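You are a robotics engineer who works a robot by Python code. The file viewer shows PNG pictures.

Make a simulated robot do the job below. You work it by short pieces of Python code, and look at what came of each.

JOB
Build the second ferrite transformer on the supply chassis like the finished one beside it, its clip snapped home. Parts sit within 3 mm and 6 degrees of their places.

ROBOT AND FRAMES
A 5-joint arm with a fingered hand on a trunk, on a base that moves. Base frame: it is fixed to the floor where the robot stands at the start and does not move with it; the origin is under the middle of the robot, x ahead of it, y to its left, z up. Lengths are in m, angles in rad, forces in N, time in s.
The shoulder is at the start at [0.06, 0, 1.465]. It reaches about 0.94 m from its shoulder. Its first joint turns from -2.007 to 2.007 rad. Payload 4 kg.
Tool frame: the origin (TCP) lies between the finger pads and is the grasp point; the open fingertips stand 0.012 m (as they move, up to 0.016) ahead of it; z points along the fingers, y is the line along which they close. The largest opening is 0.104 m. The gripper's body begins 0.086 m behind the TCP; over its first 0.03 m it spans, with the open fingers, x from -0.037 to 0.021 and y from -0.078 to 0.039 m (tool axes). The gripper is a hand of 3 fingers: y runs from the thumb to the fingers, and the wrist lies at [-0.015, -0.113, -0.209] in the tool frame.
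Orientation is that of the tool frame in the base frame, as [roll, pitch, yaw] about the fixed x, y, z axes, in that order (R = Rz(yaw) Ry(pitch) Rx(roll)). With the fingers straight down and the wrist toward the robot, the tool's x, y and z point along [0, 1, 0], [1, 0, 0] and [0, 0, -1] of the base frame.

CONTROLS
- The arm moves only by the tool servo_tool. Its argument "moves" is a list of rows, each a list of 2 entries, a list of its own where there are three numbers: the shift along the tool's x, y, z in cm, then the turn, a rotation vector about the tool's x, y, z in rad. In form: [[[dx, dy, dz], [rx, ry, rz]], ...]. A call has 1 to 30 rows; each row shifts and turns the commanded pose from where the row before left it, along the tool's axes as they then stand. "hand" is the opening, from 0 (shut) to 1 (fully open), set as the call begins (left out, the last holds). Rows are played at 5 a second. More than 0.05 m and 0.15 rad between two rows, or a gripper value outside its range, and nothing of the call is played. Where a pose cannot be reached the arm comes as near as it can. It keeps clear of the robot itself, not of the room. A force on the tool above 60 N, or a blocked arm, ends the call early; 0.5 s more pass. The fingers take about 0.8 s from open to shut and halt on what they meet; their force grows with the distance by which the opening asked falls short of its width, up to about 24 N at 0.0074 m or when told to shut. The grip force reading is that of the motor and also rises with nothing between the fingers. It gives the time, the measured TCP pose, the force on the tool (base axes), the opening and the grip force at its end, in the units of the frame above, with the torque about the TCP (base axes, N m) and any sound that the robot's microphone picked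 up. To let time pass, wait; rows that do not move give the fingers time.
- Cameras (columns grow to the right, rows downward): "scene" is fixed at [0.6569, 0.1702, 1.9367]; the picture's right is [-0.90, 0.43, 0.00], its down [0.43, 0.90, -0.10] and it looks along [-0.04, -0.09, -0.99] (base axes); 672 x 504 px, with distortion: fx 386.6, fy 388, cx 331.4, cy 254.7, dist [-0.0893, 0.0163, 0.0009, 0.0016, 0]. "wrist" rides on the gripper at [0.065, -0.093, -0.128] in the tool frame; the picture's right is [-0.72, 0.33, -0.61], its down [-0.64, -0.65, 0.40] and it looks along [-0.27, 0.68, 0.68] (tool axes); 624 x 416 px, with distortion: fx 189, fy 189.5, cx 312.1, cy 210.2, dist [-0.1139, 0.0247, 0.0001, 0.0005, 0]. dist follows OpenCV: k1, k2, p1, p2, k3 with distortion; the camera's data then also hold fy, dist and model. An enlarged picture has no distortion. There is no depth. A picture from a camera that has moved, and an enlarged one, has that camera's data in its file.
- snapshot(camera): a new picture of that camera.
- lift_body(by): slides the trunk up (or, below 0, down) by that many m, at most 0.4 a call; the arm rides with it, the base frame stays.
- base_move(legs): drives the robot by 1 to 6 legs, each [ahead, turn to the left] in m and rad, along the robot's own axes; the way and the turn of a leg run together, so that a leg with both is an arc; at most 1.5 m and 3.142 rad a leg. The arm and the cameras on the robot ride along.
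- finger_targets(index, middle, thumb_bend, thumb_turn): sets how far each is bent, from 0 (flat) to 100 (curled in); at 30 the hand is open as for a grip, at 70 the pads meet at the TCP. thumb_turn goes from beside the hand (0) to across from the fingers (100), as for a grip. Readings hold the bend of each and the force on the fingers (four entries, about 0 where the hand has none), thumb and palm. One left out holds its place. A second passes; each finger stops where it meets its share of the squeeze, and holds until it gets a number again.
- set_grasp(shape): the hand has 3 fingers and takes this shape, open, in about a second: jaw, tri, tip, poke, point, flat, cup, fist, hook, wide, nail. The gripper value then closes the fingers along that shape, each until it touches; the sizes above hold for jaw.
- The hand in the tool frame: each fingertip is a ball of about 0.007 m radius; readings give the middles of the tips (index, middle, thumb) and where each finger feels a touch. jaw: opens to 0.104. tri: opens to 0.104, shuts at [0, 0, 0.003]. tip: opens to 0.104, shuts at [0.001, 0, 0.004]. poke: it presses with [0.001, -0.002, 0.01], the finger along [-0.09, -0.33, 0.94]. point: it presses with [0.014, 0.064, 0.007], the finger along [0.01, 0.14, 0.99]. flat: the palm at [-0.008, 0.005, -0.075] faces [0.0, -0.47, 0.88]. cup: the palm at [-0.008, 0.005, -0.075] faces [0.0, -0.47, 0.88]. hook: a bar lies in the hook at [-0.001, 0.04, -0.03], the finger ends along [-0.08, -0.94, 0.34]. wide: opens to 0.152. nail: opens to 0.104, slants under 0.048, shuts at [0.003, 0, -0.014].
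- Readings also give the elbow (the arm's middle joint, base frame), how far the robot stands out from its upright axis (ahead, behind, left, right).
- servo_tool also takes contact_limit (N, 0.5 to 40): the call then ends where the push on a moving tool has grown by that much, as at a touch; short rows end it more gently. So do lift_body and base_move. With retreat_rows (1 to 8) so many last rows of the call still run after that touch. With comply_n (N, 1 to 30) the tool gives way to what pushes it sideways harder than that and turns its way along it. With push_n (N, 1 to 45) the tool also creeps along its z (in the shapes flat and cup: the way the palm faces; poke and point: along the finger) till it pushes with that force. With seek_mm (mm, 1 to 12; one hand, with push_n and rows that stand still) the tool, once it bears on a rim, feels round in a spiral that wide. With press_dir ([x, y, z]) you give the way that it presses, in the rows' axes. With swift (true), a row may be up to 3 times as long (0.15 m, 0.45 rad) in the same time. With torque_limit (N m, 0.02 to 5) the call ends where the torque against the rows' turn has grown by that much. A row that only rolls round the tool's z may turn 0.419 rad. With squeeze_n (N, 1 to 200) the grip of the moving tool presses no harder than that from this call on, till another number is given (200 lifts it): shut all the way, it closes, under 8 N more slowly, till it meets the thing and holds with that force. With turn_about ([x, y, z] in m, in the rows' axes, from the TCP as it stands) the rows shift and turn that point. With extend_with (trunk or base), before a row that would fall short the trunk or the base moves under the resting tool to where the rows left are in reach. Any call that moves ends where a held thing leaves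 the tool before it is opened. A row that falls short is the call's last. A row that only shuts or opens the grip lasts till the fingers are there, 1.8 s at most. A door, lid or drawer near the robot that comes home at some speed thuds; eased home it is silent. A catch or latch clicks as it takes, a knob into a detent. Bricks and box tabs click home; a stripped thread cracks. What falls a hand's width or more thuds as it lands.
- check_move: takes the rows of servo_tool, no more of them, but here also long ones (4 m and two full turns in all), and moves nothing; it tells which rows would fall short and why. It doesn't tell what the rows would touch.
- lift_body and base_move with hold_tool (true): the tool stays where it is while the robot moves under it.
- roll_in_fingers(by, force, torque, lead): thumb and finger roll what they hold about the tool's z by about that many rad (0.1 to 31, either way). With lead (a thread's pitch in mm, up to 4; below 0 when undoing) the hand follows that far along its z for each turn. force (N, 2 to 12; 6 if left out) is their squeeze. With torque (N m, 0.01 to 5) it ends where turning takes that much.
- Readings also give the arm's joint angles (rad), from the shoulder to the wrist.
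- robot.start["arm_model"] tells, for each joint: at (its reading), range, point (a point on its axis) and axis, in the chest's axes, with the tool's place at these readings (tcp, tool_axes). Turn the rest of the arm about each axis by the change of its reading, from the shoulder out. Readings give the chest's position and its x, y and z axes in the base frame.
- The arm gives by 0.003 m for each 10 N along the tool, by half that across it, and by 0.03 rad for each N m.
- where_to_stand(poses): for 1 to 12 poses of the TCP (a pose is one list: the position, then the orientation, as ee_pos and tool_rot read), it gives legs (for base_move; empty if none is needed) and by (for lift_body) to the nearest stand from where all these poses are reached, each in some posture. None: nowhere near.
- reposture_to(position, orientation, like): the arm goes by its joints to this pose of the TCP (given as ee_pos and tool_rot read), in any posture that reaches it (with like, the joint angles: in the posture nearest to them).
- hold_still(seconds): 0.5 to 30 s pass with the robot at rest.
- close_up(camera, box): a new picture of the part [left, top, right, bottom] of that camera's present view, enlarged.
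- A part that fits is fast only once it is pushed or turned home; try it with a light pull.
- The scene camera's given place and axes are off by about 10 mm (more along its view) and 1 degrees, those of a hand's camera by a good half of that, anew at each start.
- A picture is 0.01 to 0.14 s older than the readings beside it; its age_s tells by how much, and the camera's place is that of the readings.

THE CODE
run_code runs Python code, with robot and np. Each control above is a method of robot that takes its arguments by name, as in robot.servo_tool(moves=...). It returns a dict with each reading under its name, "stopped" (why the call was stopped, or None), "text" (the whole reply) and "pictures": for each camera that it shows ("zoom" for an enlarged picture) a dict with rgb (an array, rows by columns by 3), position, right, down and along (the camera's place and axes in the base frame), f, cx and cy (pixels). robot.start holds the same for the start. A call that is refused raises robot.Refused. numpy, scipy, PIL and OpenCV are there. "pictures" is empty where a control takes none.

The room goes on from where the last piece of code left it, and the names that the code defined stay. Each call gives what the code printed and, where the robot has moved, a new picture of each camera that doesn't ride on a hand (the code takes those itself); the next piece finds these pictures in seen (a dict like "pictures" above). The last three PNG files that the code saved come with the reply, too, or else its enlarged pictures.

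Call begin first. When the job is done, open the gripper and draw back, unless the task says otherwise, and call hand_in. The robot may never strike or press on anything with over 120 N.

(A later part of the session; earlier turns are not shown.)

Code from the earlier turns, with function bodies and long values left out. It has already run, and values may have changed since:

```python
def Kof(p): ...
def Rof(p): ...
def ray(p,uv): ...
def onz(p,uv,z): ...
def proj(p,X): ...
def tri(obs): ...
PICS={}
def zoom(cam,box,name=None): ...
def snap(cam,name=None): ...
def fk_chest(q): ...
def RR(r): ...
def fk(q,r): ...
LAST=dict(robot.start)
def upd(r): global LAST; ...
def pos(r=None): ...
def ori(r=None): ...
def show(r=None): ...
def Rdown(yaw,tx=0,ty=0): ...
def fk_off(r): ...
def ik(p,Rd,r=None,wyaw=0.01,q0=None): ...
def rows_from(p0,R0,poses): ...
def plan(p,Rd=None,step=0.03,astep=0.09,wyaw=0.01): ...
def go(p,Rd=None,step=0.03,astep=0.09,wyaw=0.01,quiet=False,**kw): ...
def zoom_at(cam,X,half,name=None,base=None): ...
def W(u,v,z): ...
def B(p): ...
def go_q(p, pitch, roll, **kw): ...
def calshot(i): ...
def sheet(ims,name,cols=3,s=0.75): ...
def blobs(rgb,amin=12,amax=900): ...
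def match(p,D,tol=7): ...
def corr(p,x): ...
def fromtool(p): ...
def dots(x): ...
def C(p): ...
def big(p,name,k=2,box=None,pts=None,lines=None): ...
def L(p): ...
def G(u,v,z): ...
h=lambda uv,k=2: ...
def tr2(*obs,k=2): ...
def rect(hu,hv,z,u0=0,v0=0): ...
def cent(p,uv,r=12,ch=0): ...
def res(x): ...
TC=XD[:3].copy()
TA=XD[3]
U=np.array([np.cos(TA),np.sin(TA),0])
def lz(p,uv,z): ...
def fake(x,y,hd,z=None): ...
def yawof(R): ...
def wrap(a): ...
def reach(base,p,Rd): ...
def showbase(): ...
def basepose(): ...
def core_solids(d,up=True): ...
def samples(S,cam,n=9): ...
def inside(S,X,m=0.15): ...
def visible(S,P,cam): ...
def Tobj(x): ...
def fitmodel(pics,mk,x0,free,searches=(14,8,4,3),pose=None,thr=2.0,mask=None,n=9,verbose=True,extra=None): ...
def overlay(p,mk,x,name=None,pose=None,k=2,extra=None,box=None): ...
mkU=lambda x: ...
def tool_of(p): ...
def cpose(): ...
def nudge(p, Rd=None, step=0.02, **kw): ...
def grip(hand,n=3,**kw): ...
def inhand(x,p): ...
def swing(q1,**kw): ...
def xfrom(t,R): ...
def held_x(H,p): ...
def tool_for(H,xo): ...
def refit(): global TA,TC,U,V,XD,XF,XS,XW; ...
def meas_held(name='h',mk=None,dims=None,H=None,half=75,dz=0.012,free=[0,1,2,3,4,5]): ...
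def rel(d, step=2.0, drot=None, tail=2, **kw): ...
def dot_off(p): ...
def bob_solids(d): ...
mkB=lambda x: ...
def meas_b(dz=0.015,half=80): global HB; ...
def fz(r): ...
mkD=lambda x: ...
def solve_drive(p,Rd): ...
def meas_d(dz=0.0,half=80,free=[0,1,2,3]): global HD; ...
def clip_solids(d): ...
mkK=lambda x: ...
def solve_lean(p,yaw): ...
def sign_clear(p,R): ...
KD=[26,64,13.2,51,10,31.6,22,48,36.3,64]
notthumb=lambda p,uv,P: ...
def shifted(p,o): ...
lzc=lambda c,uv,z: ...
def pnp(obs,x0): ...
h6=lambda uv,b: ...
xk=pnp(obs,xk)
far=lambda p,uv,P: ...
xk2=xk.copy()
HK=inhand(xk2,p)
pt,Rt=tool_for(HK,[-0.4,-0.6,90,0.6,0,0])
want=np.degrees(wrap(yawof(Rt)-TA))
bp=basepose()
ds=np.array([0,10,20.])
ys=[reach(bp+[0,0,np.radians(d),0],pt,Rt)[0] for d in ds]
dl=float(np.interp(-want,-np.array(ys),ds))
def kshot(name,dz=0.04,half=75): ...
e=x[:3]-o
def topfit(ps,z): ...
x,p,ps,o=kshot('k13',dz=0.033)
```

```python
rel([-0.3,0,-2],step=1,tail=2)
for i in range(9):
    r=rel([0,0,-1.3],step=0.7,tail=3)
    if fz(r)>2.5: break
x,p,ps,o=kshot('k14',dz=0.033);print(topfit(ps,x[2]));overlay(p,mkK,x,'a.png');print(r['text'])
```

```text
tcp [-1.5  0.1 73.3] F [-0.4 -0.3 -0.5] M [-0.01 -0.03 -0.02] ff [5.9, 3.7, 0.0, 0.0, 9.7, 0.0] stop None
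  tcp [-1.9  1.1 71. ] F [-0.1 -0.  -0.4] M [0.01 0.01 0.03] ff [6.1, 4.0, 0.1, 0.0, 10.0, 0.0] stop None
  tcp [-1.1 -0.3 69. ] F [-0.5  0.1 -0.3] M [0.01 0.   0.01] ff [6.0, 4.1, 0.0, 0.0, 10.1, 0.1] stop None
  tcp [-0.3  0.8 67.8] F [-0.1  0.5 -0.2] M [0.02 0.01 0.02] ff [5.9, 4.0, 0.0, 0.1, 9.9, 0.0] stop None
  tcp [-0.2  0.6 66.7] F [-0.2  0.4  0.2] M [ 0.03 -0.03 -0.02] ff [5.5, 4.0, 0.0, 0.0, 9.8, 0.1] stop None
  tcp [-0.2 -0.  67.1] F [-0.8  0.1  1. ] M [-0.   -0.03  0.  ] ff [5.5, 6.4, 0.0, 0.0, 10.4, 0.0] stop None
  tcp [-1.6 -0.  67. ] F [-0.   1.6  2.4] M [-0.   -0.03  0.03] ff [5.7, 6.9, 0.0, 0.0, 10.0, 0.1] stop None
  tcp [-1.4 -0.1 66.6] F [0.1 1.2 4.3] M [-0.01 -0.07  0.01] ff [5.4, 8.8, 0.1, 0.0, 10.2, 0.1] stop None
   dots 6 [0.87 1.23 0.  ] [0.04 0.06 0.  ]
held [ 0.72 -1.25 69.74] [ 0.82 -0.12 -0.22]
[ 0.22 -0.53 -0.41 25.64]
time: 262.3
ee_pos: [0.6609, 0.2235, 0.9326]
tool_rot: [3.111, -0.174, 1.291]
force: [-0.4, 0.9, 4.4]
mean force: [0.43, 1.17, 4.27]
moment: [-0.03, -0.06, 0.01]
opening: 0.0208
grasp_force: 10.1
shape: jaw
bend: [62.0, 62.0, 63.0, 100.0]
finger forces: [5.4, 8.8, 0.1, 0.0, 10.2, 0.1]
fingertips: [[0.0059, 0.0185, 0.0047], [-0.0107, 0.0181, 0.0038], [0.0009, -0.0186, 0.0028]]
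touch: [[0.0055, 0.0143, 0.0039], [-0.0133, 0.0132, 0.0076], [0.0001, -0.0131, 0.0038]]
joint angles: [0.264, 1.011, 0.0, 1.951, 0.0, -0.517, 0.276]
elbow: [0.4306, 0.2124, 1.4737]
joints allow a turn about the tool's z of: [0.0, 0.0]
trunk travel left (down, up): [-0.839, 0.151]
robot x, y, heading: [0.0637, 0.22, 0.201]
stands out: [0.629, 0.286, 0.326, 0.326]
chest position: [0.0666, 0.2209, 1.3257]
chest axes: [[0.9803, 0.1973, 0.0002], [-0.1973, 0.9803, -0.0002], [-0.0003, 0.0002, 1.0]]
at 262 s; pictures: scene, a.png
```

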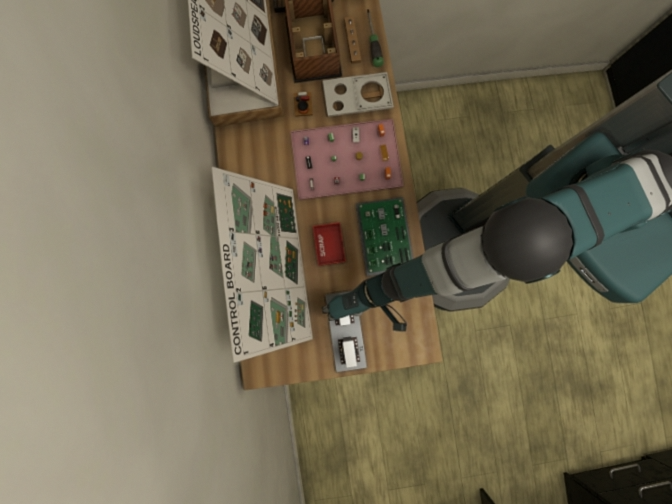

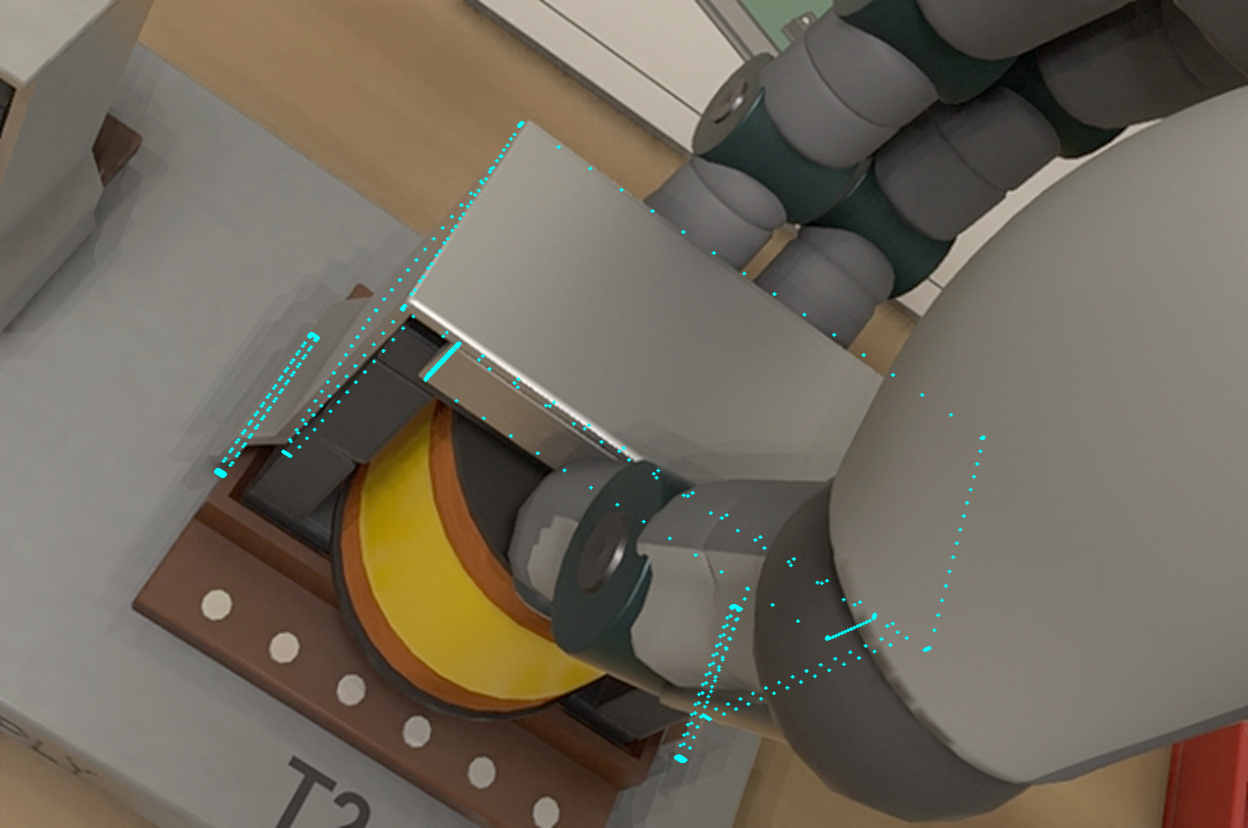

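```python
r=rel([0,0,-(-2.8)],step=1,tail=3);print(r.get('touch'))
grip(0.36,n=6)
rel([0,0,40],step=6)
p=zoom_at('wrist',G(0,0,33),62,'k15');ps=zoom_at('scene',G(0,15,40),28,'k15s');big(p,'a.png');o=dot_off(p)
```

```text
tcp [-1.5 -1.4 66.3] F [0.6 0.4 1.1] M [ 0.01 -0.04 -0.01] ff [6.3, 4.7, 0.1, 0.0, 9.7, 0.0] stop None
[[0.0059, 0.014, 0.0044], [-0.012, 0.0146, 0.0064], [0.0002, -0.0121, 0.0033]]
open 0.0372 gf 0.1 ff [0.0, 0.0, 0.0, 0.0, 0.0, 0.0] tips [[0.0055, 0.0259, 0.0041], [-0.0107, 0.0257, 0.0041], [0.0001, -0.0265, 0.0029]] F [ 0.5 -0.5  0.3] None
  tcp [ -1.   -0.1 105.7] F [ 0.2 -0.2 -0.2] M [ 0.01 -0.01 -0.01] ff [0.1, 0.0, 0.0, 0.0, 0.0, 0.0] stop None
   dots 6 [0.71 1.02 0.  ] [0.04 0.06 0.  ]
at 268 s; pictures: scene, k15.png, k15s.png, a.png
```

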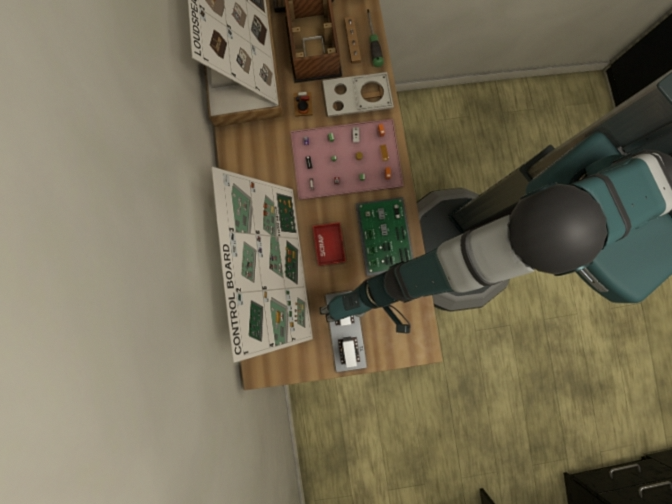

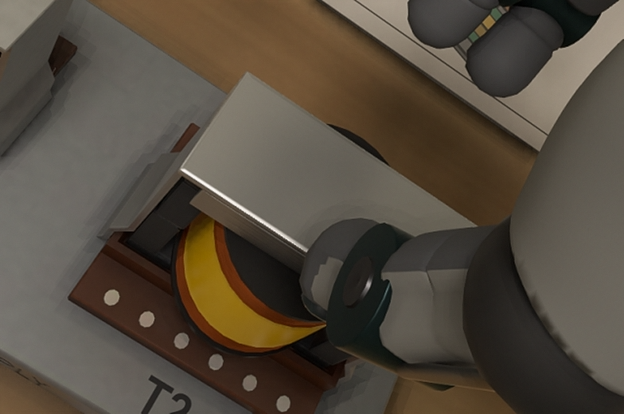

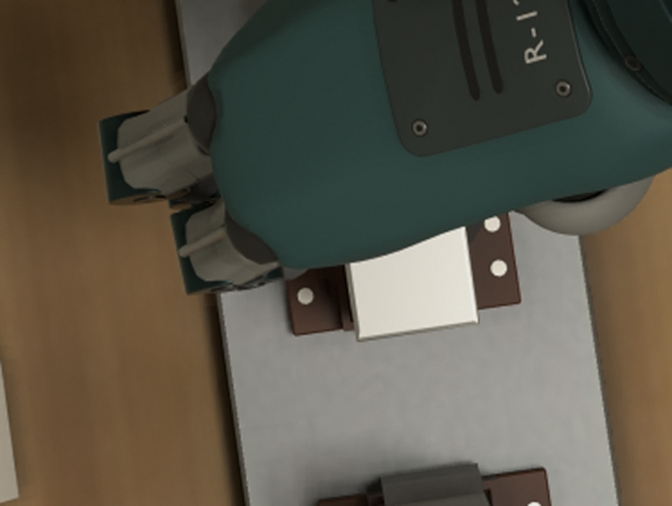

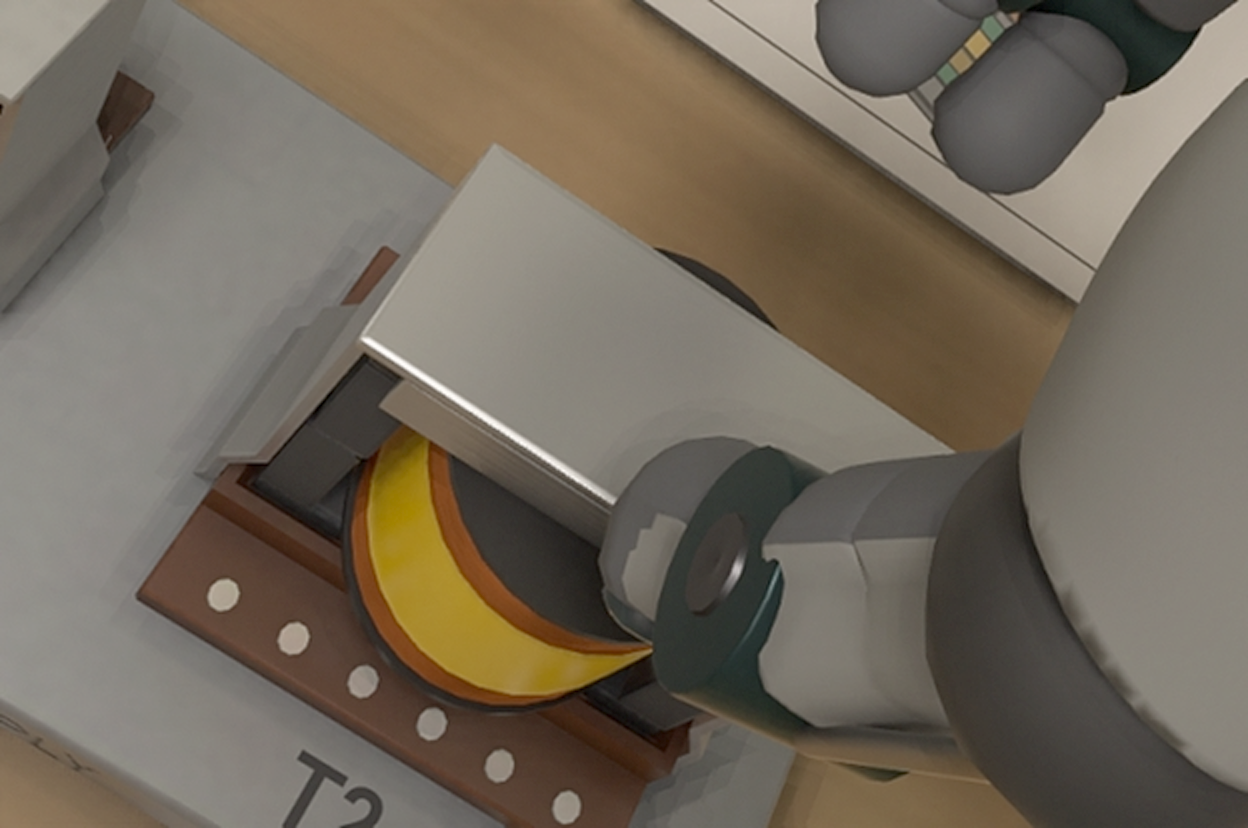

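```python
rel([0,0,20],step=10)
r=upd(robot.lift_body(by=0.10,hold_tool=True));showbase()
rows,R1=plan(G(-70,-45,100),Rdown(0,-0.35));print(B(R1[:,2]),robot.check_move(moves=rows)['text'])
```

```text
tcp [ -0.1   0.9 125.8] F [0.1 0.2 0.3] M [0.02 0.04 0.  ] ff [0.0, 0.1, 0.0, 0.0, 0.0, 0.0] stop None
base uv [-566.0717 -181.3619] hd 29.07 chest z 1.3399 [0.635, 0.286, 0.326, 0.326] None
[ 0.3357  0.0697 -0.9394] every row is in reach
fingertips at the last pose, as now bent (base frame): [[0.608, 0.205, 0.971], [0.606, 0.188, 0.971], [0.557, 0.205, 0.954]]
at 271 s; pictures: scene
```

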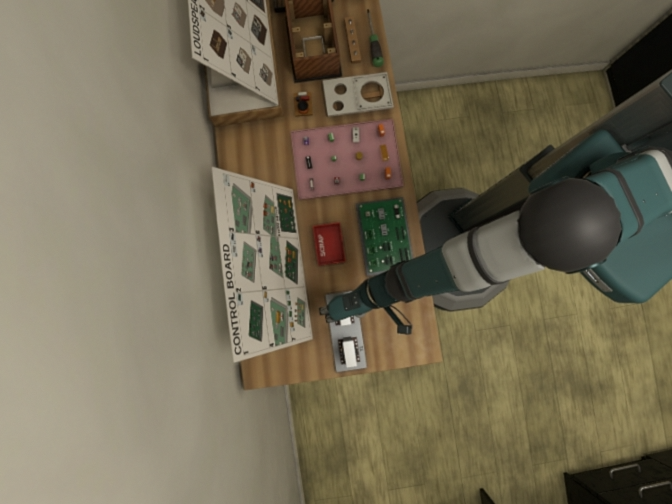

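```python
print(r['text'][:1500])
r=upd(robot.lift_body(by=0.10));showbase()
go(G(-70,-60,130),Rdown(0,-0.35))
rows,R1=plan(G(-75,-65,45),Rdown(0,-0.5));t=robot.check_move(moves=rows)['text'];print(t)
if 'every row' in t:
    go(G(-75,-65,45),Rdown(0,-0.5),step=0.015,contact_limit=5)
upd(robot.hold_still(seconds=0.5))
b=snap('wrist','a');p=zoom_at('wrist',G(0,50,28),110,'k16',base=b);big(p,'b.png');
```

```text
time: 270.6
ee_pos: [0.6627, 0.2228, 0.992]
tool_rot: [3.113, -0.177, 1.292]
force: [0.2, 0.6, 1.1]
moment: [-0.02, 0.03, 0.0]
opening: 0.0372
grasp_force: 0.1
shape: jaw
bend: [56.0, 56.0, 56.0, 100.0]
finger forces: [0.0, 0.1, 0.1, 0.1, 0.0, 0.0]
fingertips: [[0.0055, 0.0259, 0.0041], [-0.0107, 0.0257, 0.0041], [0.0001, -0.0265, 0.0029]]
joint angles: [0.264, 0.883, 0.0, 2.014, 0.0, -0.449, 0.278]
elbow: [0.4111, 0.2124, 1.5276]
out of reach, approached as far as the arm can: row 1
trunk travel left (down, up): [-0.854, 0.136]
robot x, y, heading: [0.0637, 0.22, 0.201]
stands out: [0.635, 0.286, 0.326, 0.326]
chest position: [0.0678, 0.2224, 1.3399]
chest axes: [[0.9803, 0.1973, -0.0002], [-0.1973, 0.9803, 0.0], [0.0002, 0.0, 1.0]]
base uv [-566.3435 -182.8132] hd 29.07 chest z 1.4418 [0.635, 0.286, 0.326, 0.326] None
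t 273.8 pos [0.5757 0.1875 0.9986] yaw_y -7.59 zax [ 0.3403 -0.0464 -0.9392] F [-0.1, 0.8, -0.3] M [0.01, 0.01, -0.02] open 0.0372 gf 0.0 stop None
   err mm [-1.5905  0.2471  2.6463] deg [-0.0618 -0.0267  0.0398]
every row is in reach
fingertips at the last pose, as now bent (base frame): [[0.597, 0.186, 0.919], [0.594, 0.17, 0.919], [0.549, 0.187, 0.894]]
t 277.7 pos [0.5719 0.1833 0.9095] yaw_y -8.06 zax [ 0.4746 -0.0718 -0.8773] F [0.1, -0.2, -0.3] M [0.02, -0.01, -0.04] open 0.0372 gf 0.1 stop None
   err mm [ 0.8926 -0.7091 -1.4537] deg [-0.2316 -0.0016 -0.0269]
at 278 s; pictures: scene, a.png, k16.png, b.png
```

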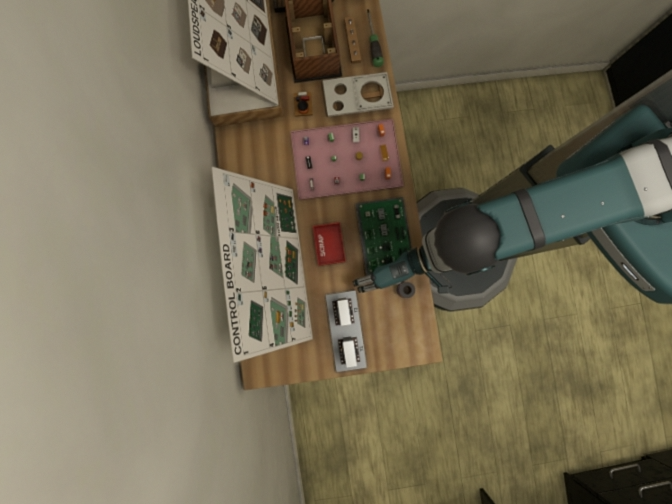

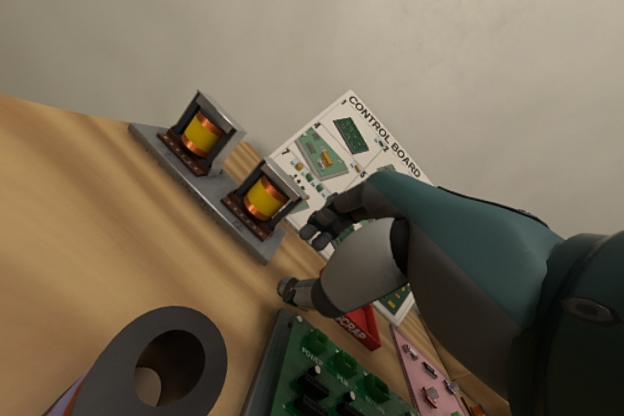

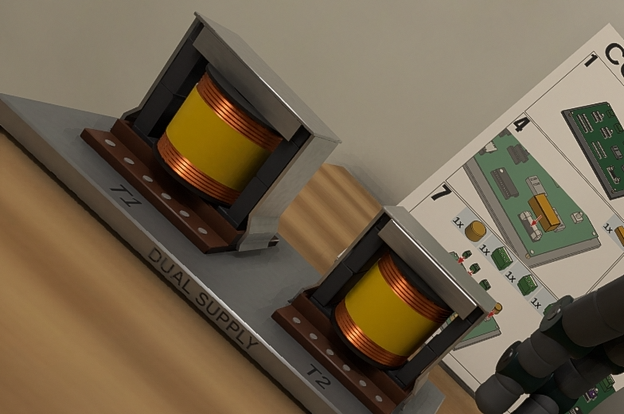

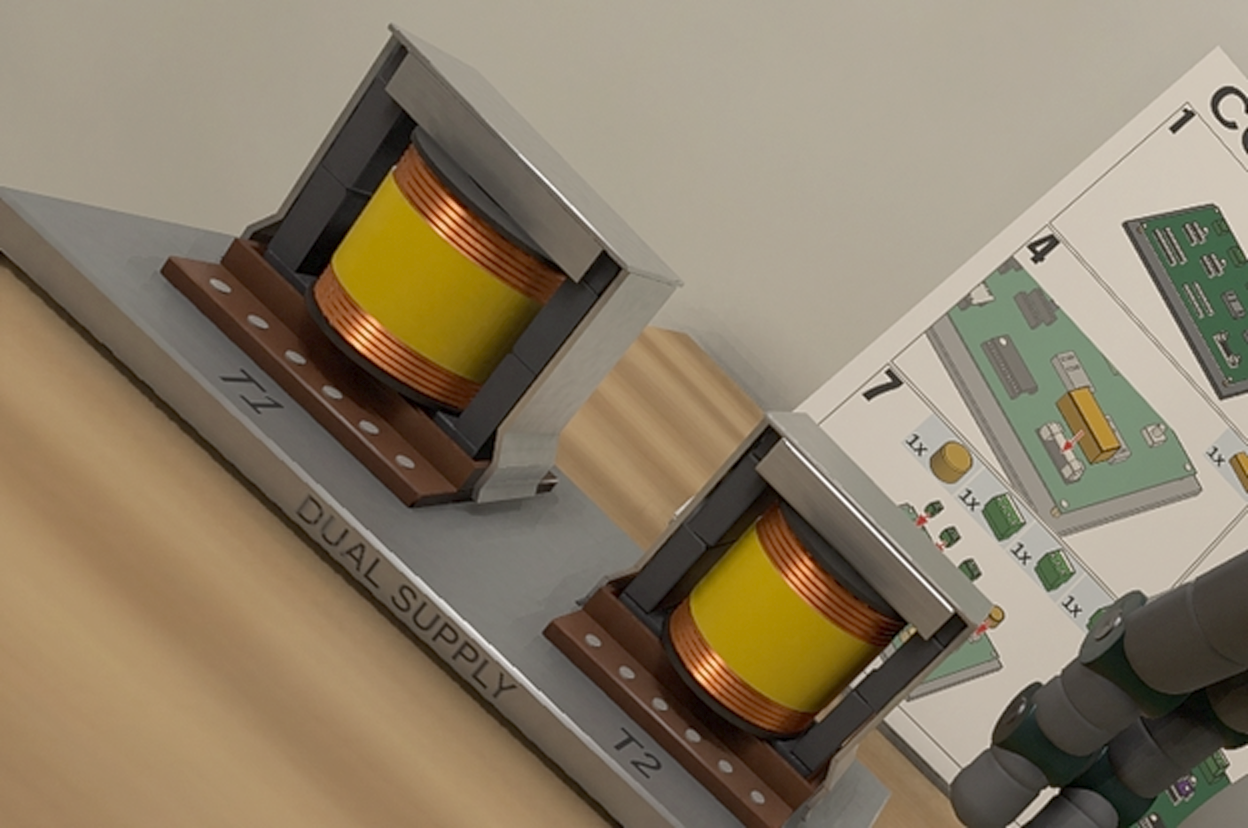

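```python
def lu(p,uv,u):
    o_,v_=ray(C(p),uv);t=(u/1000-(o_-TC)@U)/(v_@U);return L(o_+v_*t).round(1)
print('T1',lu(p,h((391,24)),-12.9),lu(p,h((623,270)),-12.9),'dots',lu(p,h((219,286)),-22),lu(p,h((405,461)),-22))
print('T2',lu(p,h((767,413)),-12.9),lu(p,h((975,630)),-12.9),'dots',lu(p,h((593,640)),-22),lu(p,h((758,797)),-22))
pa=zoom_at('wrist',G(0,0,30),52,base=b);big(pa,'a.png');PICS['k17']=pa
pb=zoom_at('wrist',G(0,55,10),52,base=b);big(pb,'b.png');PICS['k18']=pb
```

```text
T1 [-12.9 137.3  62.3] [-12.9  73.6  60.7] dots [-22.  131.   -1.7] [-22.   80.6  -1.5]
T2 [-12.9  32.7  61.1] [-12.9 -31.3  60.1] dots [-22.   26.4  -1.6] [-22.  -23.9  -1.6]
at 278 s; pictures: a.png, b.png
```

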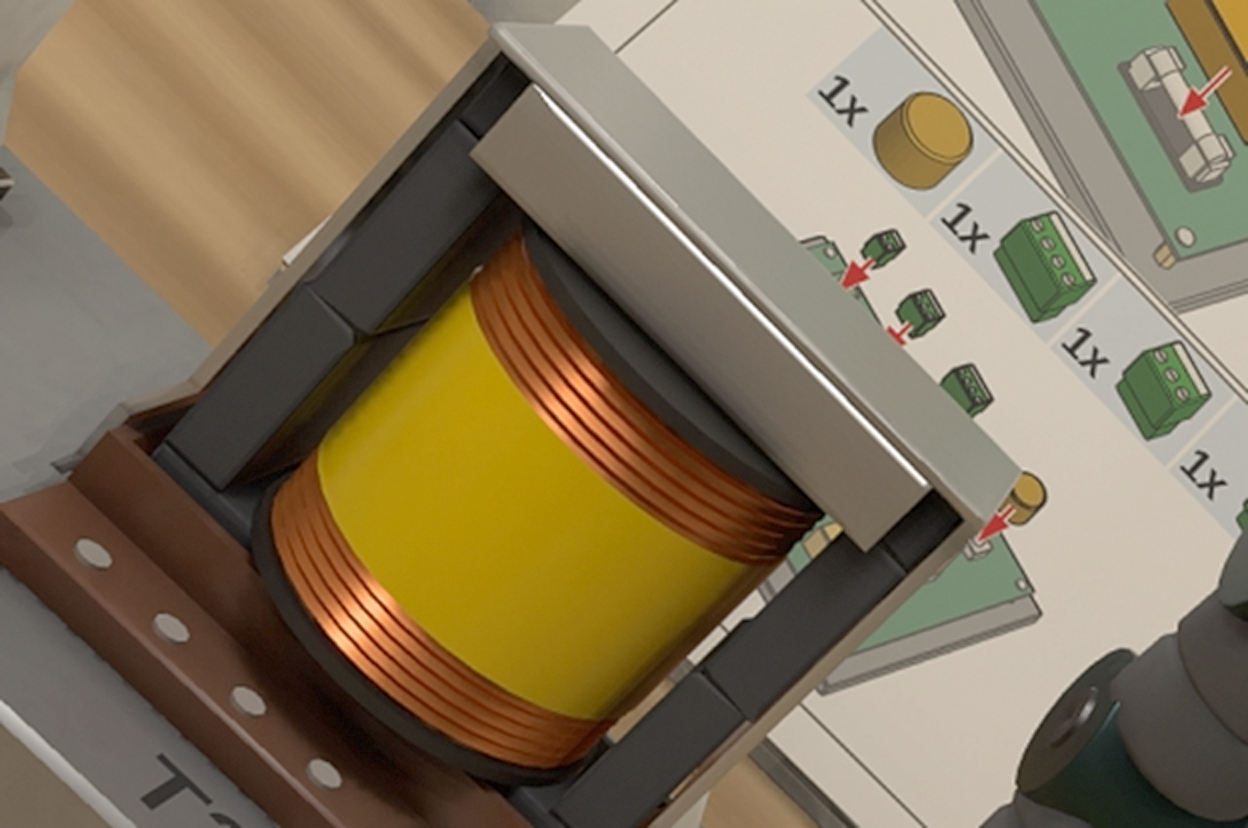

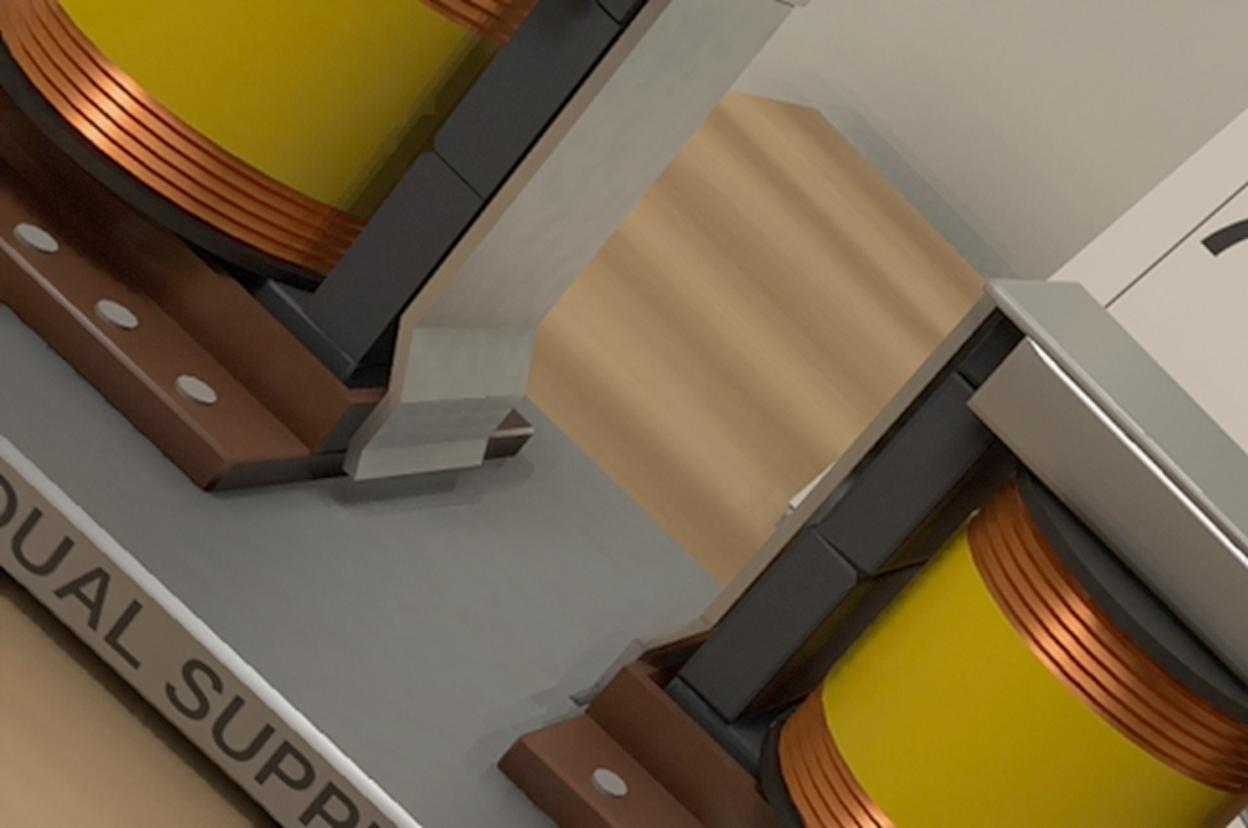

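```python
go(G(-70,-50,130),Rdown(0,-0.335),step=0.015)
r=upd(robot.set_grasp(shape='poke'));print(r['fingertips'],r['bend'])
Rp=Rdown(TA,-0.335,0.05)
q,pp,Rp=ik(G(0,0,100),Rp);PK=np.array([0.001,-0.002,0.01])
print('finger dir',B(Rp@[-0.09,-0.33,0.94]),'tips rel press pt',B((np.array(r['fingertips'])-PK)@Rp.T)*1000)
go(G(-0.3,-0.5,115)-Rp@PK,Rp,step=0.02)
nudge(G(-0.3,-0.5,75)-Rp@PK,Rp,step=0.01)
p=zoom_at('wrist',G(0,0,45),70,'k19');o=dot_off(p);tp,tR=tool_of(p)
print('tips',L(tp+np.array(LAST['fingertips'])@tR.T)-o,'press',L(tp+tR@PK)-o)
ps=zoom_at('scene',G(0,0,60),28,'k19s')
```

```text
t 279.9 pos [0.5781 0.1986 0.9962] yaw_y -6.77 zax [ 0.3275 -0.0346 -0.9442] F [-0.9, 1.3, -0.2] M [-0.03, 0.04, 0.0] open 0.0372 gf 0.1 stop None
   err mm [-2.2297  1.8201  0.2463] deg [ 0.2267 -0.0599 -0.3015]
[[0.0002, 0.0126, 0.0064], [-0.0091, -0.0025, -0.0449], [0.0358, 0.0396, -0.0305]] [60.0, 91.0, 0.0, 8.0]
finger dir [ 0.0075 -0.0423 -0.9994] tips rel press pt [[ 12.5433   1.6914   8.1579]
 [-15.2311 -16.3926  51.1422]
 [ 17.9803  37.3363  53.5202]]
t 283.0 pos [0.6621 0.2202 0.9896] yaw_y -5.79 zax [ 0.3354  0.0118 -0.942 ] F [0.1, 0.5, -1.3] M [0.0, -0.01, -0.01] open 0.0 gf 0.2 stop None
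   err mm [ 1.8405 -1.1974 -1.3963] deg [-0.2613 -0.2192 -0.0949]
  at [-2.78 -0.27 86.2 ] err [-1.44  1.98  1.16] rot err [-0.02  0.38 -0.05] yaw 11.86 F [0.  0.3 0.6] stop None
   dots 4 [-0.37  0.94  0.  ] [0.09 0.11 0.  ]
tips [[ 10.7325   1.9706  84.3738]
 [-17.9925 -16.3362 129.247 ]
 [ 16.5074  36.7081 128.6933]] press [-1.4329  0.5381 76.1512]
at 285 s; pictures: scene, k19.png, k19s.png
```

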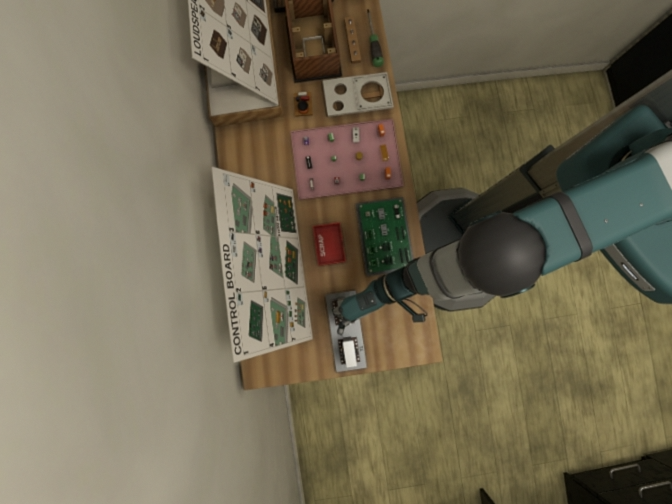

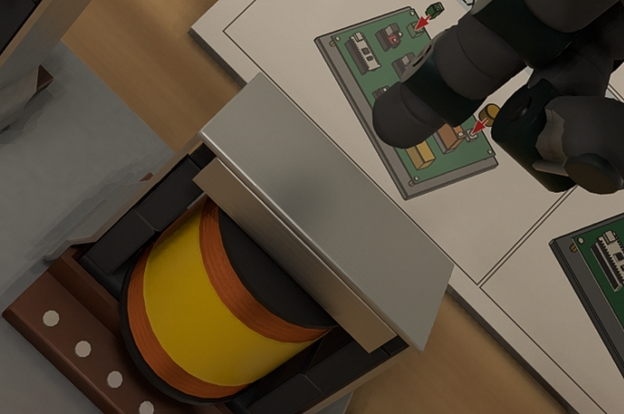

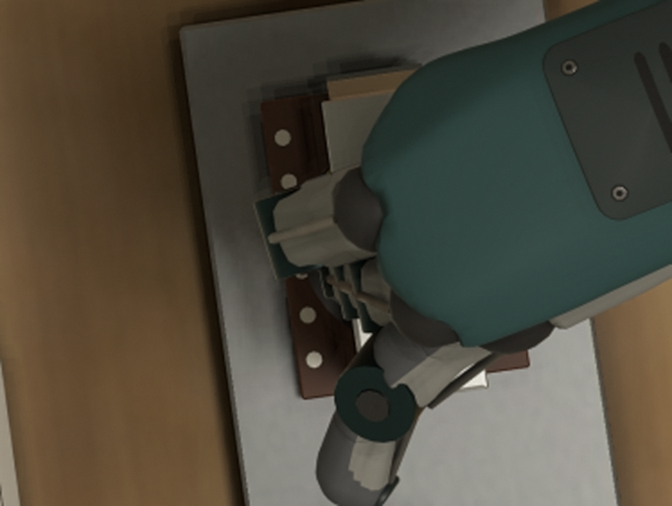

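```python
r=grip(0.0,n=6,squeeze_n=200);print(r['bend'])
def tipnow(name='k20'):
    p=zoom_at('wrist',G(0,0,45),70,name);o=dot_off(p);tp,tR=tool_of(p)
    t=L(tp+np.array(LAST['fingertips'][0])@tR.T)-o;print('tip',t.round(1));return t
t=tipnow()
rel([-0.4-t[0],-0.5-t[1],0],step=4)
t=tipnow()
```

```text
open 0.0 gf 0.0 ff [0.1, 0.0, 0.1, 0.1, 0.0, 0.0] tips [[0.0001, 0.0122, 0.0061], [-0.0092, -0.0035, -0.0472], [0.0359, 0.0395, -0.031]] F [ 0.4 -0.1  0.7] None
[61.0, 93.0, 0.0, 8.0]
   dots 4 [-0.38  0.9   0.  ] [0.1  0.12 0.  ]
tip [10.8  2.  84.5]
  tcp [-15.2  -4.   87.8] F [ 0.2  0.1 -0.1] M [-0.01  0.03 -0.01] ff [0.1, 0.0, 0.1, 0.0, 0.1, 0.1] stop None
   dots 4 [-0.21  0.58  0.  ] [0.01 0.01 0.  ]
tip [-0.9 -1.1 85.2]
at 288 s; pictures: scene, k20.png
```

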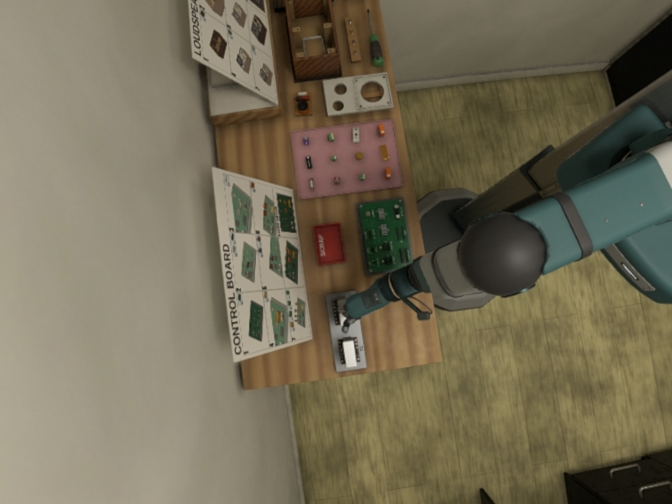

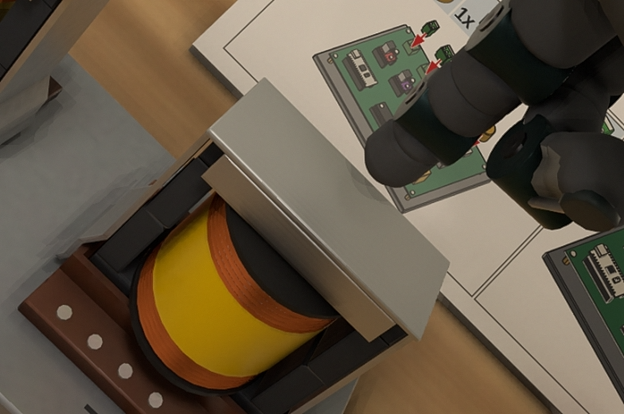

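```python
STD=('time','ee_pos','tool_rot','force','mean force','moment','opening','grasp_force','shape','bend','finger forces','fingertips','touch','joint angles','elbow','joints allow','trunk travel','robot x','stands out','chest')
def extra(r):
    e=[l for l in r['text'].split('\n') if l and not l.startswith(STD)]
    if e: print('   EXTRA',e)
    return e
r=rel([0.3,0.4,-12],step=3,contact_limit=4);extra(r)
for i in range(14):
    r=rel([0,0,-1.5],step=0.75,tail=3);e=extra(r);print('     ',r['fingertips'][0],r.get('touch'))
    if e or fz(r)>22: break
p=zoom_at('wrist',G(0,0,40),70,'k21')
```

```text
tcp [-12.9  -3.2  74.4] F [ 0.1 -0.1 -0. ] M [-0.01  0.03  0.  ] ff [0.0, 0.0, 0.1, 0.0, 0.1, 0.1] stop None
  tcp [-13.3  -2.3  73.7] F [ 0.1 -0.  -0.1] M [ 0.   -0.01  0.01] ff [0.0, 0.0, 0.0, 0.1, 0.1, 0.0] stop None
      [-0.0003, 0.011, 0.0053] None
  tcp [-13.1  -3.6  73.4] F [0.7 0.4 1.9] M [ 0.02 -0.07 -0.01] ff [3.7, 0.0, 0.0, 0.0, 0.0, 0.0] stop None
  >> heard: snap
   EXTRA ['heard: snap']
      [0.0002, 0.0068, 0.0057] [[0.0031, 0.0077, 0.0117], None, None]
at 293 s; pictures: scene, k21.png
```

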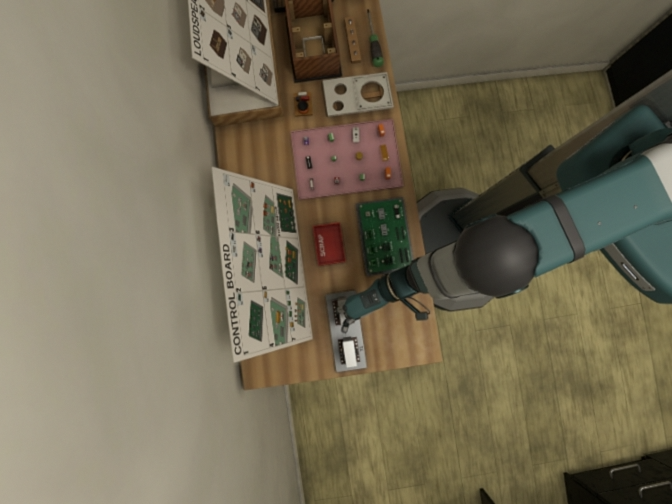

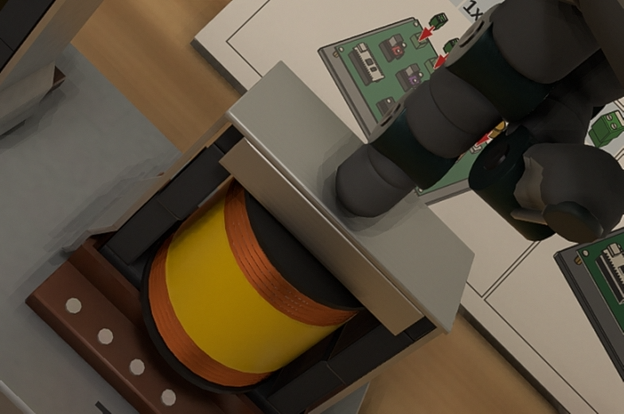

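```python
r=rel([0,0,12],step=3);extra(r)
r=upd(robot.hold_still(seconds=3));extra(r);print(r['fingertips'][0])
t=tipnow();rel([-0.4-t[0],-0.5-t[1],0],step=4);t=tipnow();print(LAST['fingertips'][0])
r=rel([0,0,-(t[2]-72.5)],step=2,contact_limit=4);extra(r)
for i in range(9):
    r=rel([0,0,-1.3],step=0.65,tail=3);e=extra(r);print('     ',r['fingertips'][0],r.get('touch'))
    if fz(r)>11: break
p=zoom_at('wrist',G(0,0,40),70,'k21')
r=rel([0,0,30],step=4);extra(r)
```

```text
tcp [-13.6  -3.6  84.4] F [ 0.   0.  -0.1] M [ 0.03 -0.01 -0.01] ff [0.1, 0.0, 0.0, 0.0, 0.1, 0.0] stop None
[0.0015, 0.0098, 0.0057]
   dots 4 [-1.05  0.34  0.  ] [0.03 0.08 0.  ]
tip [-1.9  0.5 80.4]
  tcp [-12.2  -3.3  84.1] F [ 0.1 -0.2 -0.1] M [ 0.01 -0.02 -0.02] ff [0.0, 0.0, 0.0, 0.0, 0.1, 0.1] stop None
   dots 4 [-0.86  0.36  0.  ] [0.02 0.09 0.  ]
tip [-0.9  0.2 80.3]
[0.0015, 0.0098, 0.0057]
  tcp [-12.5  -4.6  76.3] F [0.1 0.  0.1] M [ 0.01 -0.02 -0.01] ff [0.1, 0.1, 0.1, 0.0, 0.0, 0.0] stop None
  tcp [-11.8  -4.4  76.1] F [ 0.  -0.2  0.1] M [ 0.04 -0.02  0.02] ff [0.0, 0.1, 0.1, 0.0, 0.1, 0.0] stop None
      [0.0015, 0.0098, 0.0057] None
  tcp [-12.3  -4.3  74. ] F [0.1 0.1 0.3] M [0.03 0.01 0.03] ff [0.7, 0.0, 0.1, 0.1, 0.0, 0.1] stop None
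      [0.0002, 0.0053, 0.0042] [[0.003, 0.0064, 0.0107], None, None]
  tcp [-10.7  -3.9  74.8] F [1.  0.3 3.8] M [-0.02 -0.05 -0.01] ff [4.4, 0.0, 0.0, 0.0, 0.1, 0.0] stop None
      [0.0026, 0.002, 0.0039] [[0.004, 0.0055, 0.0109], None, None]
  tcp [-10.4  -3.8  74.4] F [ 2.5 -1.5  6.3] M [ 0.12 -0.01 -0.01] ff [7.3, 0.1, 0.0, 0.0, 0.0, 0.0] stop None
      [0.0068, -0.002, 0.003] [[0.0099, -0.0001, 0.0099], None, None]
  tcp [-10.6  -2.4  73.8] F [-0.3  4.   9.4] M [ 0.12 -0.01  0.01] ff [10.8, 0.0, 0.0, 0.1, 0.0, 0.0] stop None
      [0.0016, -0.0018, 0.0016] [[0.0053, 0.0009, 0.0094], None, None]
  tcp [-10.7  -2.4  73.6] F [-0.8  1.6 11.2] M [ 0.12 -0.02 -0.02] ff [12.2, 0.0, 0.0, 0.0, 0.0, 0.0] stop None
      [0.0019, -0.001, 0.0019] [[0.005, 0.0012, 0.0101], None, None]
  tcp [-12.1  -5.   97.9] F [ 0.1 -0.   0.2] M [0.02 0.05 0.01] ff [0.0, 0.0, 0.0, 0.1, 0.0, 0.0] stop None
at 312 s; pictures: scene, k20.png, k21.png
```

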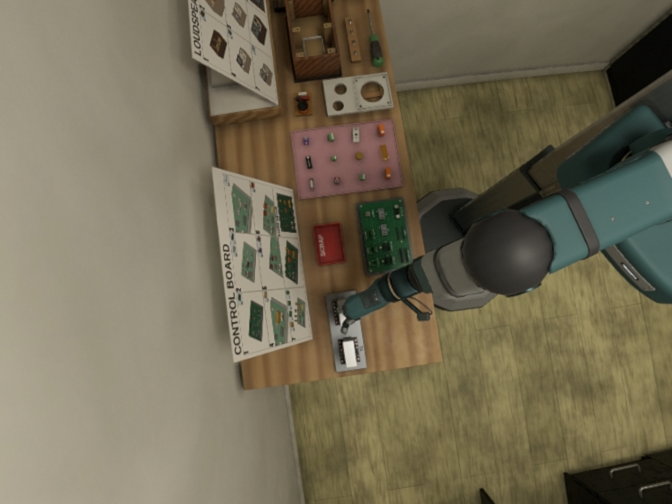

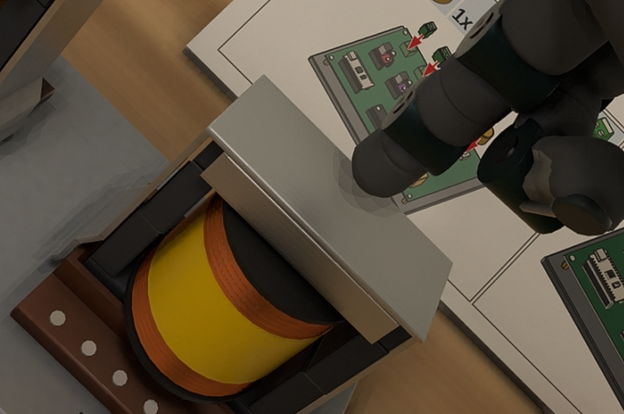

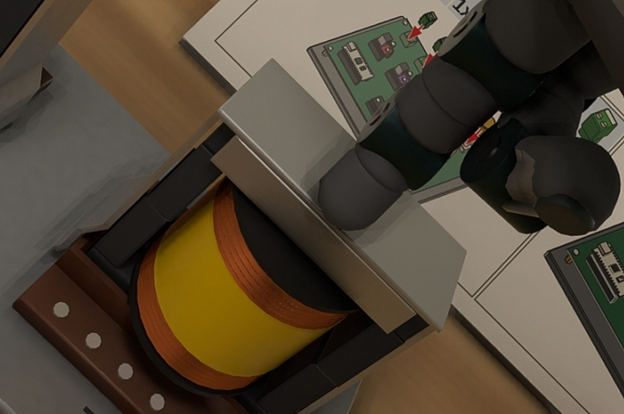

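```python
rel([0,0,60],step=12)
r=upd(robot.set_grasp(shape='jaw'));extra(r)
go(G(-20,0,160),Rdown(0),hand=0.40)
r=upd(robot.base_move(legs=[[0,float(wrap(TA+np.pi/2-basepose()[2]))]]));showbase();extra(r)
Rg=Rdown(TA);pg=G(-0.3,1.5,65.3)
d=solve_drive(pg,Rg);print(d)
r=upd(robot.base_move(legs=[[d,0]]));showbase();extra(r)
swing(np.radians(88));print(L(pos()),reach(basepose(),pg,Rg))
nudge(pg+[0,0,0.03],Rg)
p=zoom_at('wrist',G(0,0,40),70,'k22');o=dot_off(p);tp,tR=tool_of(p)
print('tips',L(tp+np.array(LAST['fingertips'])@tR.T)-o)
```

```text
tcp [-11.3  -4.5 158.5] F [ 0.  -0.2 -0.1] M [-0.01  0.02  0.03] ff [0.0, 0.0, 0.1, 0.0, 0.0, 0.0] stop None
t 316.0 pos [0.6436 0.2299 1.0245] yaw_y -2.11 zax [ 0.0056 -0.0002 -1.    ] F [-0.4, 1.0, -0.3] M [0.0, 0.0, 0.02] open 0.0156 gf 0.0 stop None
   err mm [ 0.4392  0.6815 -1.4537] deg [-0.0116 -0.3202 -0.0761]
base uv [-565.932  -182.7869] hd 89.17 chest z 1.4412 [0.627, 0.286, 0.326, 0.326] None
0.10922379634121991
base uv [-563.817   -75.5724] hd 89.05 chest z 1.4413 [0.627, 0.286, 0.326, 0.326] None
t 327.6 pos [0.6193 0.246  1.0266] yaw_y -16.78 zax [ 0.0044 -0.0013 -1.    ] F [0.4, -0.6, -0.1] M [0.01, -0.03, -0.02] open 0.0171 gf 0.1 stop None
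[1.538, 1.04, 0.0, 1.953, 0.0, -0.503, -0.002]
[-47.8323   8.7358 160.6463] (np.float64(0.1849876106389814), np.float64(5.745530380630892e-08), array([ 1.5509,  1.3479,  0.    ,  1.5871,  0.    , -0.4393, -0.0001]))
  at [-1.24  2.8  94.72] err [-0.94  1.3  -0.58] rot err [-0.19 -0.16  0.26] yaw 0.44 F [ 0.8  0.1 -0.3] stop None
   dots 6 [0.16 0.86 0.  ] [0.04 0.01 0.  ]
tips [[ 29.4262   2.247   92.0234]
 [ 27.3208  -9.2755  90.2546]
 [ 43.9714  18.6032 135.6139]]
at 330 s; pictures: scene, k22.png
```

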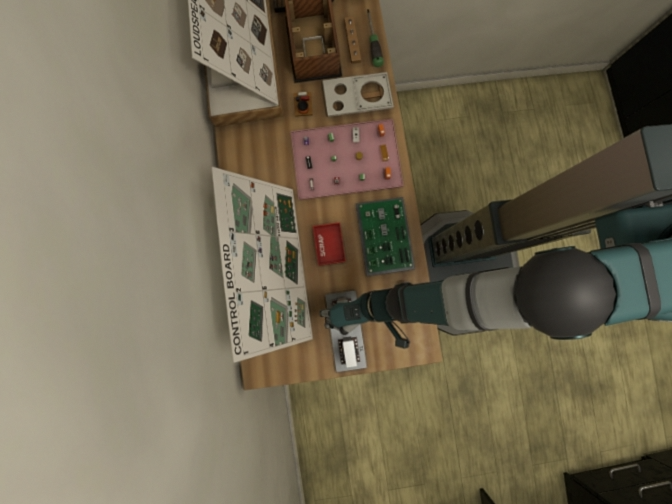

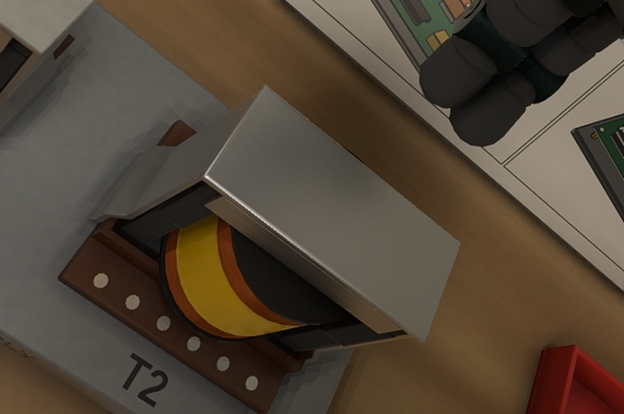

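```python
print(LAST['bend'],LAST['finger forces'],LAST['shape'])
rel([0,0,50],step=12)
r=grip(1.0,n=8);print(r['bend'])
r=upd(robot.set_grasp(shape='jaw'));extra(r)
r=upd(robot.hold_still(seconds=2));print(r['bend'],r['fingertips'],r['finger forces'])
b=snap('wrist','a')
```

```text
[52.0, 53.0, 100.0, 0.0] [0.0, 0.1, 0.0, 0.0, 0.1, 0.0] jaw
  tcp [ -0.5   0.9 144. ] F [ 0.2 -0.1 -0.1] M [0.03 0.01 0.  ] ff [0.0, 0.1, 0.0, 0.0, 0.0, 0.0] stop None
open 0.0436 gf 0.0 ff [0.0, 0.1, 0.1, 0.0, 0.1, 0.0] tips [[-0.0037, 0.0612, 0.0004], [-0.0137, 0.0601, 0.0038], [0.012, 0.0441, -0.0423]] F [-0.1 -0.3  0.7] None
[28.0, 29.0, 100.0, 0.0]
[28.0, 29.0, 100.0, 0.0] [[-0.0044, 0.0625, -0.0001], [-0.0137, 0.0601, 0.0038], [0.0105, 0.0435, -0.0434]] [0.0, 0.0, 0.1, 0.1, 0.0, 0.0]
at 344 s; pictures: scene, a.png
```

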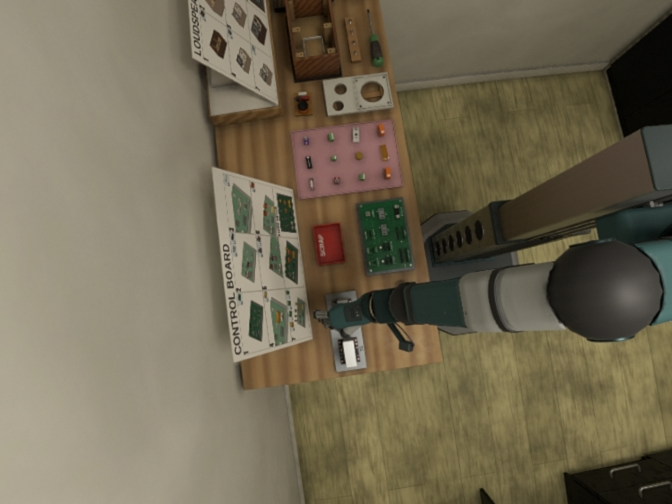

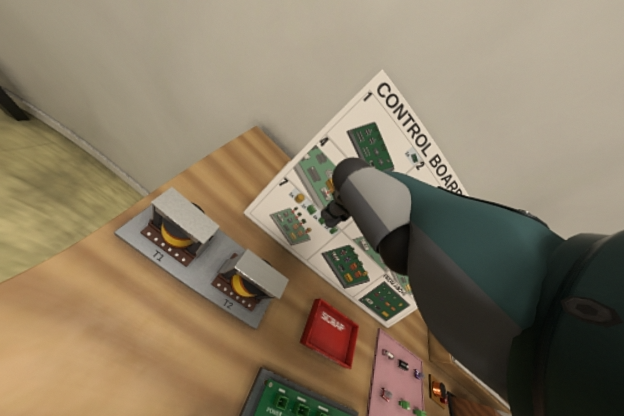

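```python
rel([-40,0,20],step=12)
r=upd(robot.finger_targets(index=0,middle=0,thumb_bend=0,thumb_turn=0));print(r['bend'],r['fingertips'])
r=upd(robot.hold_still(seconds=1));print(r['bend'],r['fingertips'])
r=upd(robot.finger_targets(thumb_turn=100));print(r['bend'],r['fingertips'])
r=upd(robot.hold_still(seconds=1));print(r['bend'],r['fingertips'])
r=upd(robot.finger_targets(thumb_bend=30));print(r['bend'],r['fingertips'])
r=upd(robot.set_grasp(shape='jaw'));print(r['bend'],r['fingertips'],r['opening'])
b=snap('wrist','a')
```

```text
tcp [-41.1   2.8 166.2] F [ 0.2 -0.3 -0.1] M [-0.05 -0.01 -0.01] ff [0.0, 0.0, 0.0, 0.0, 0.1, 0.0] stop None
[10.0, 3.0, 33.0, 19.0] [[0.0105, 0.084, -0.0109], [-0.0117, 0.1025, -0.0165], [0.1028, -0.0345, -0.0599]]
[0.0, 0.0, 0.0, 2.0] [[0.0122, 0.0972, -0.0259], [-0.0108, 0.1059, -0.0207], [0.107, -0.0458, -0.0904]]
[0.0, 0.0, 6.0, 44.0] [[0.0114, 0.0972, -0.0254], [-0.0108, 0.1059, -0.0207], [0.0794, -0.0712, -0.0393]]
[0.0, 0.0, 7.0, 81.0] [[0.0114, 0.0972, -0.0254], [-0.0108, 0.1059, -0.0207], [0.0306, -0.0796, -0.0105]]
[0.0, 0.0, 30.0, 99.0] [[0.0114, 0.0972, -0.0254], [-0.0108, 0.1059, -0.0207], [0.0003, -0.0601, 0.002]]
[31.0, 30.0, 30.0, 97.0] [[0.0055, 0.0561, 0.0038], [-0.0112, 0.0593, 0.004], [-0.0002, -0.0592, 0.0026]] 0.0983
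at 354 s; pictures: scene, a.png
```

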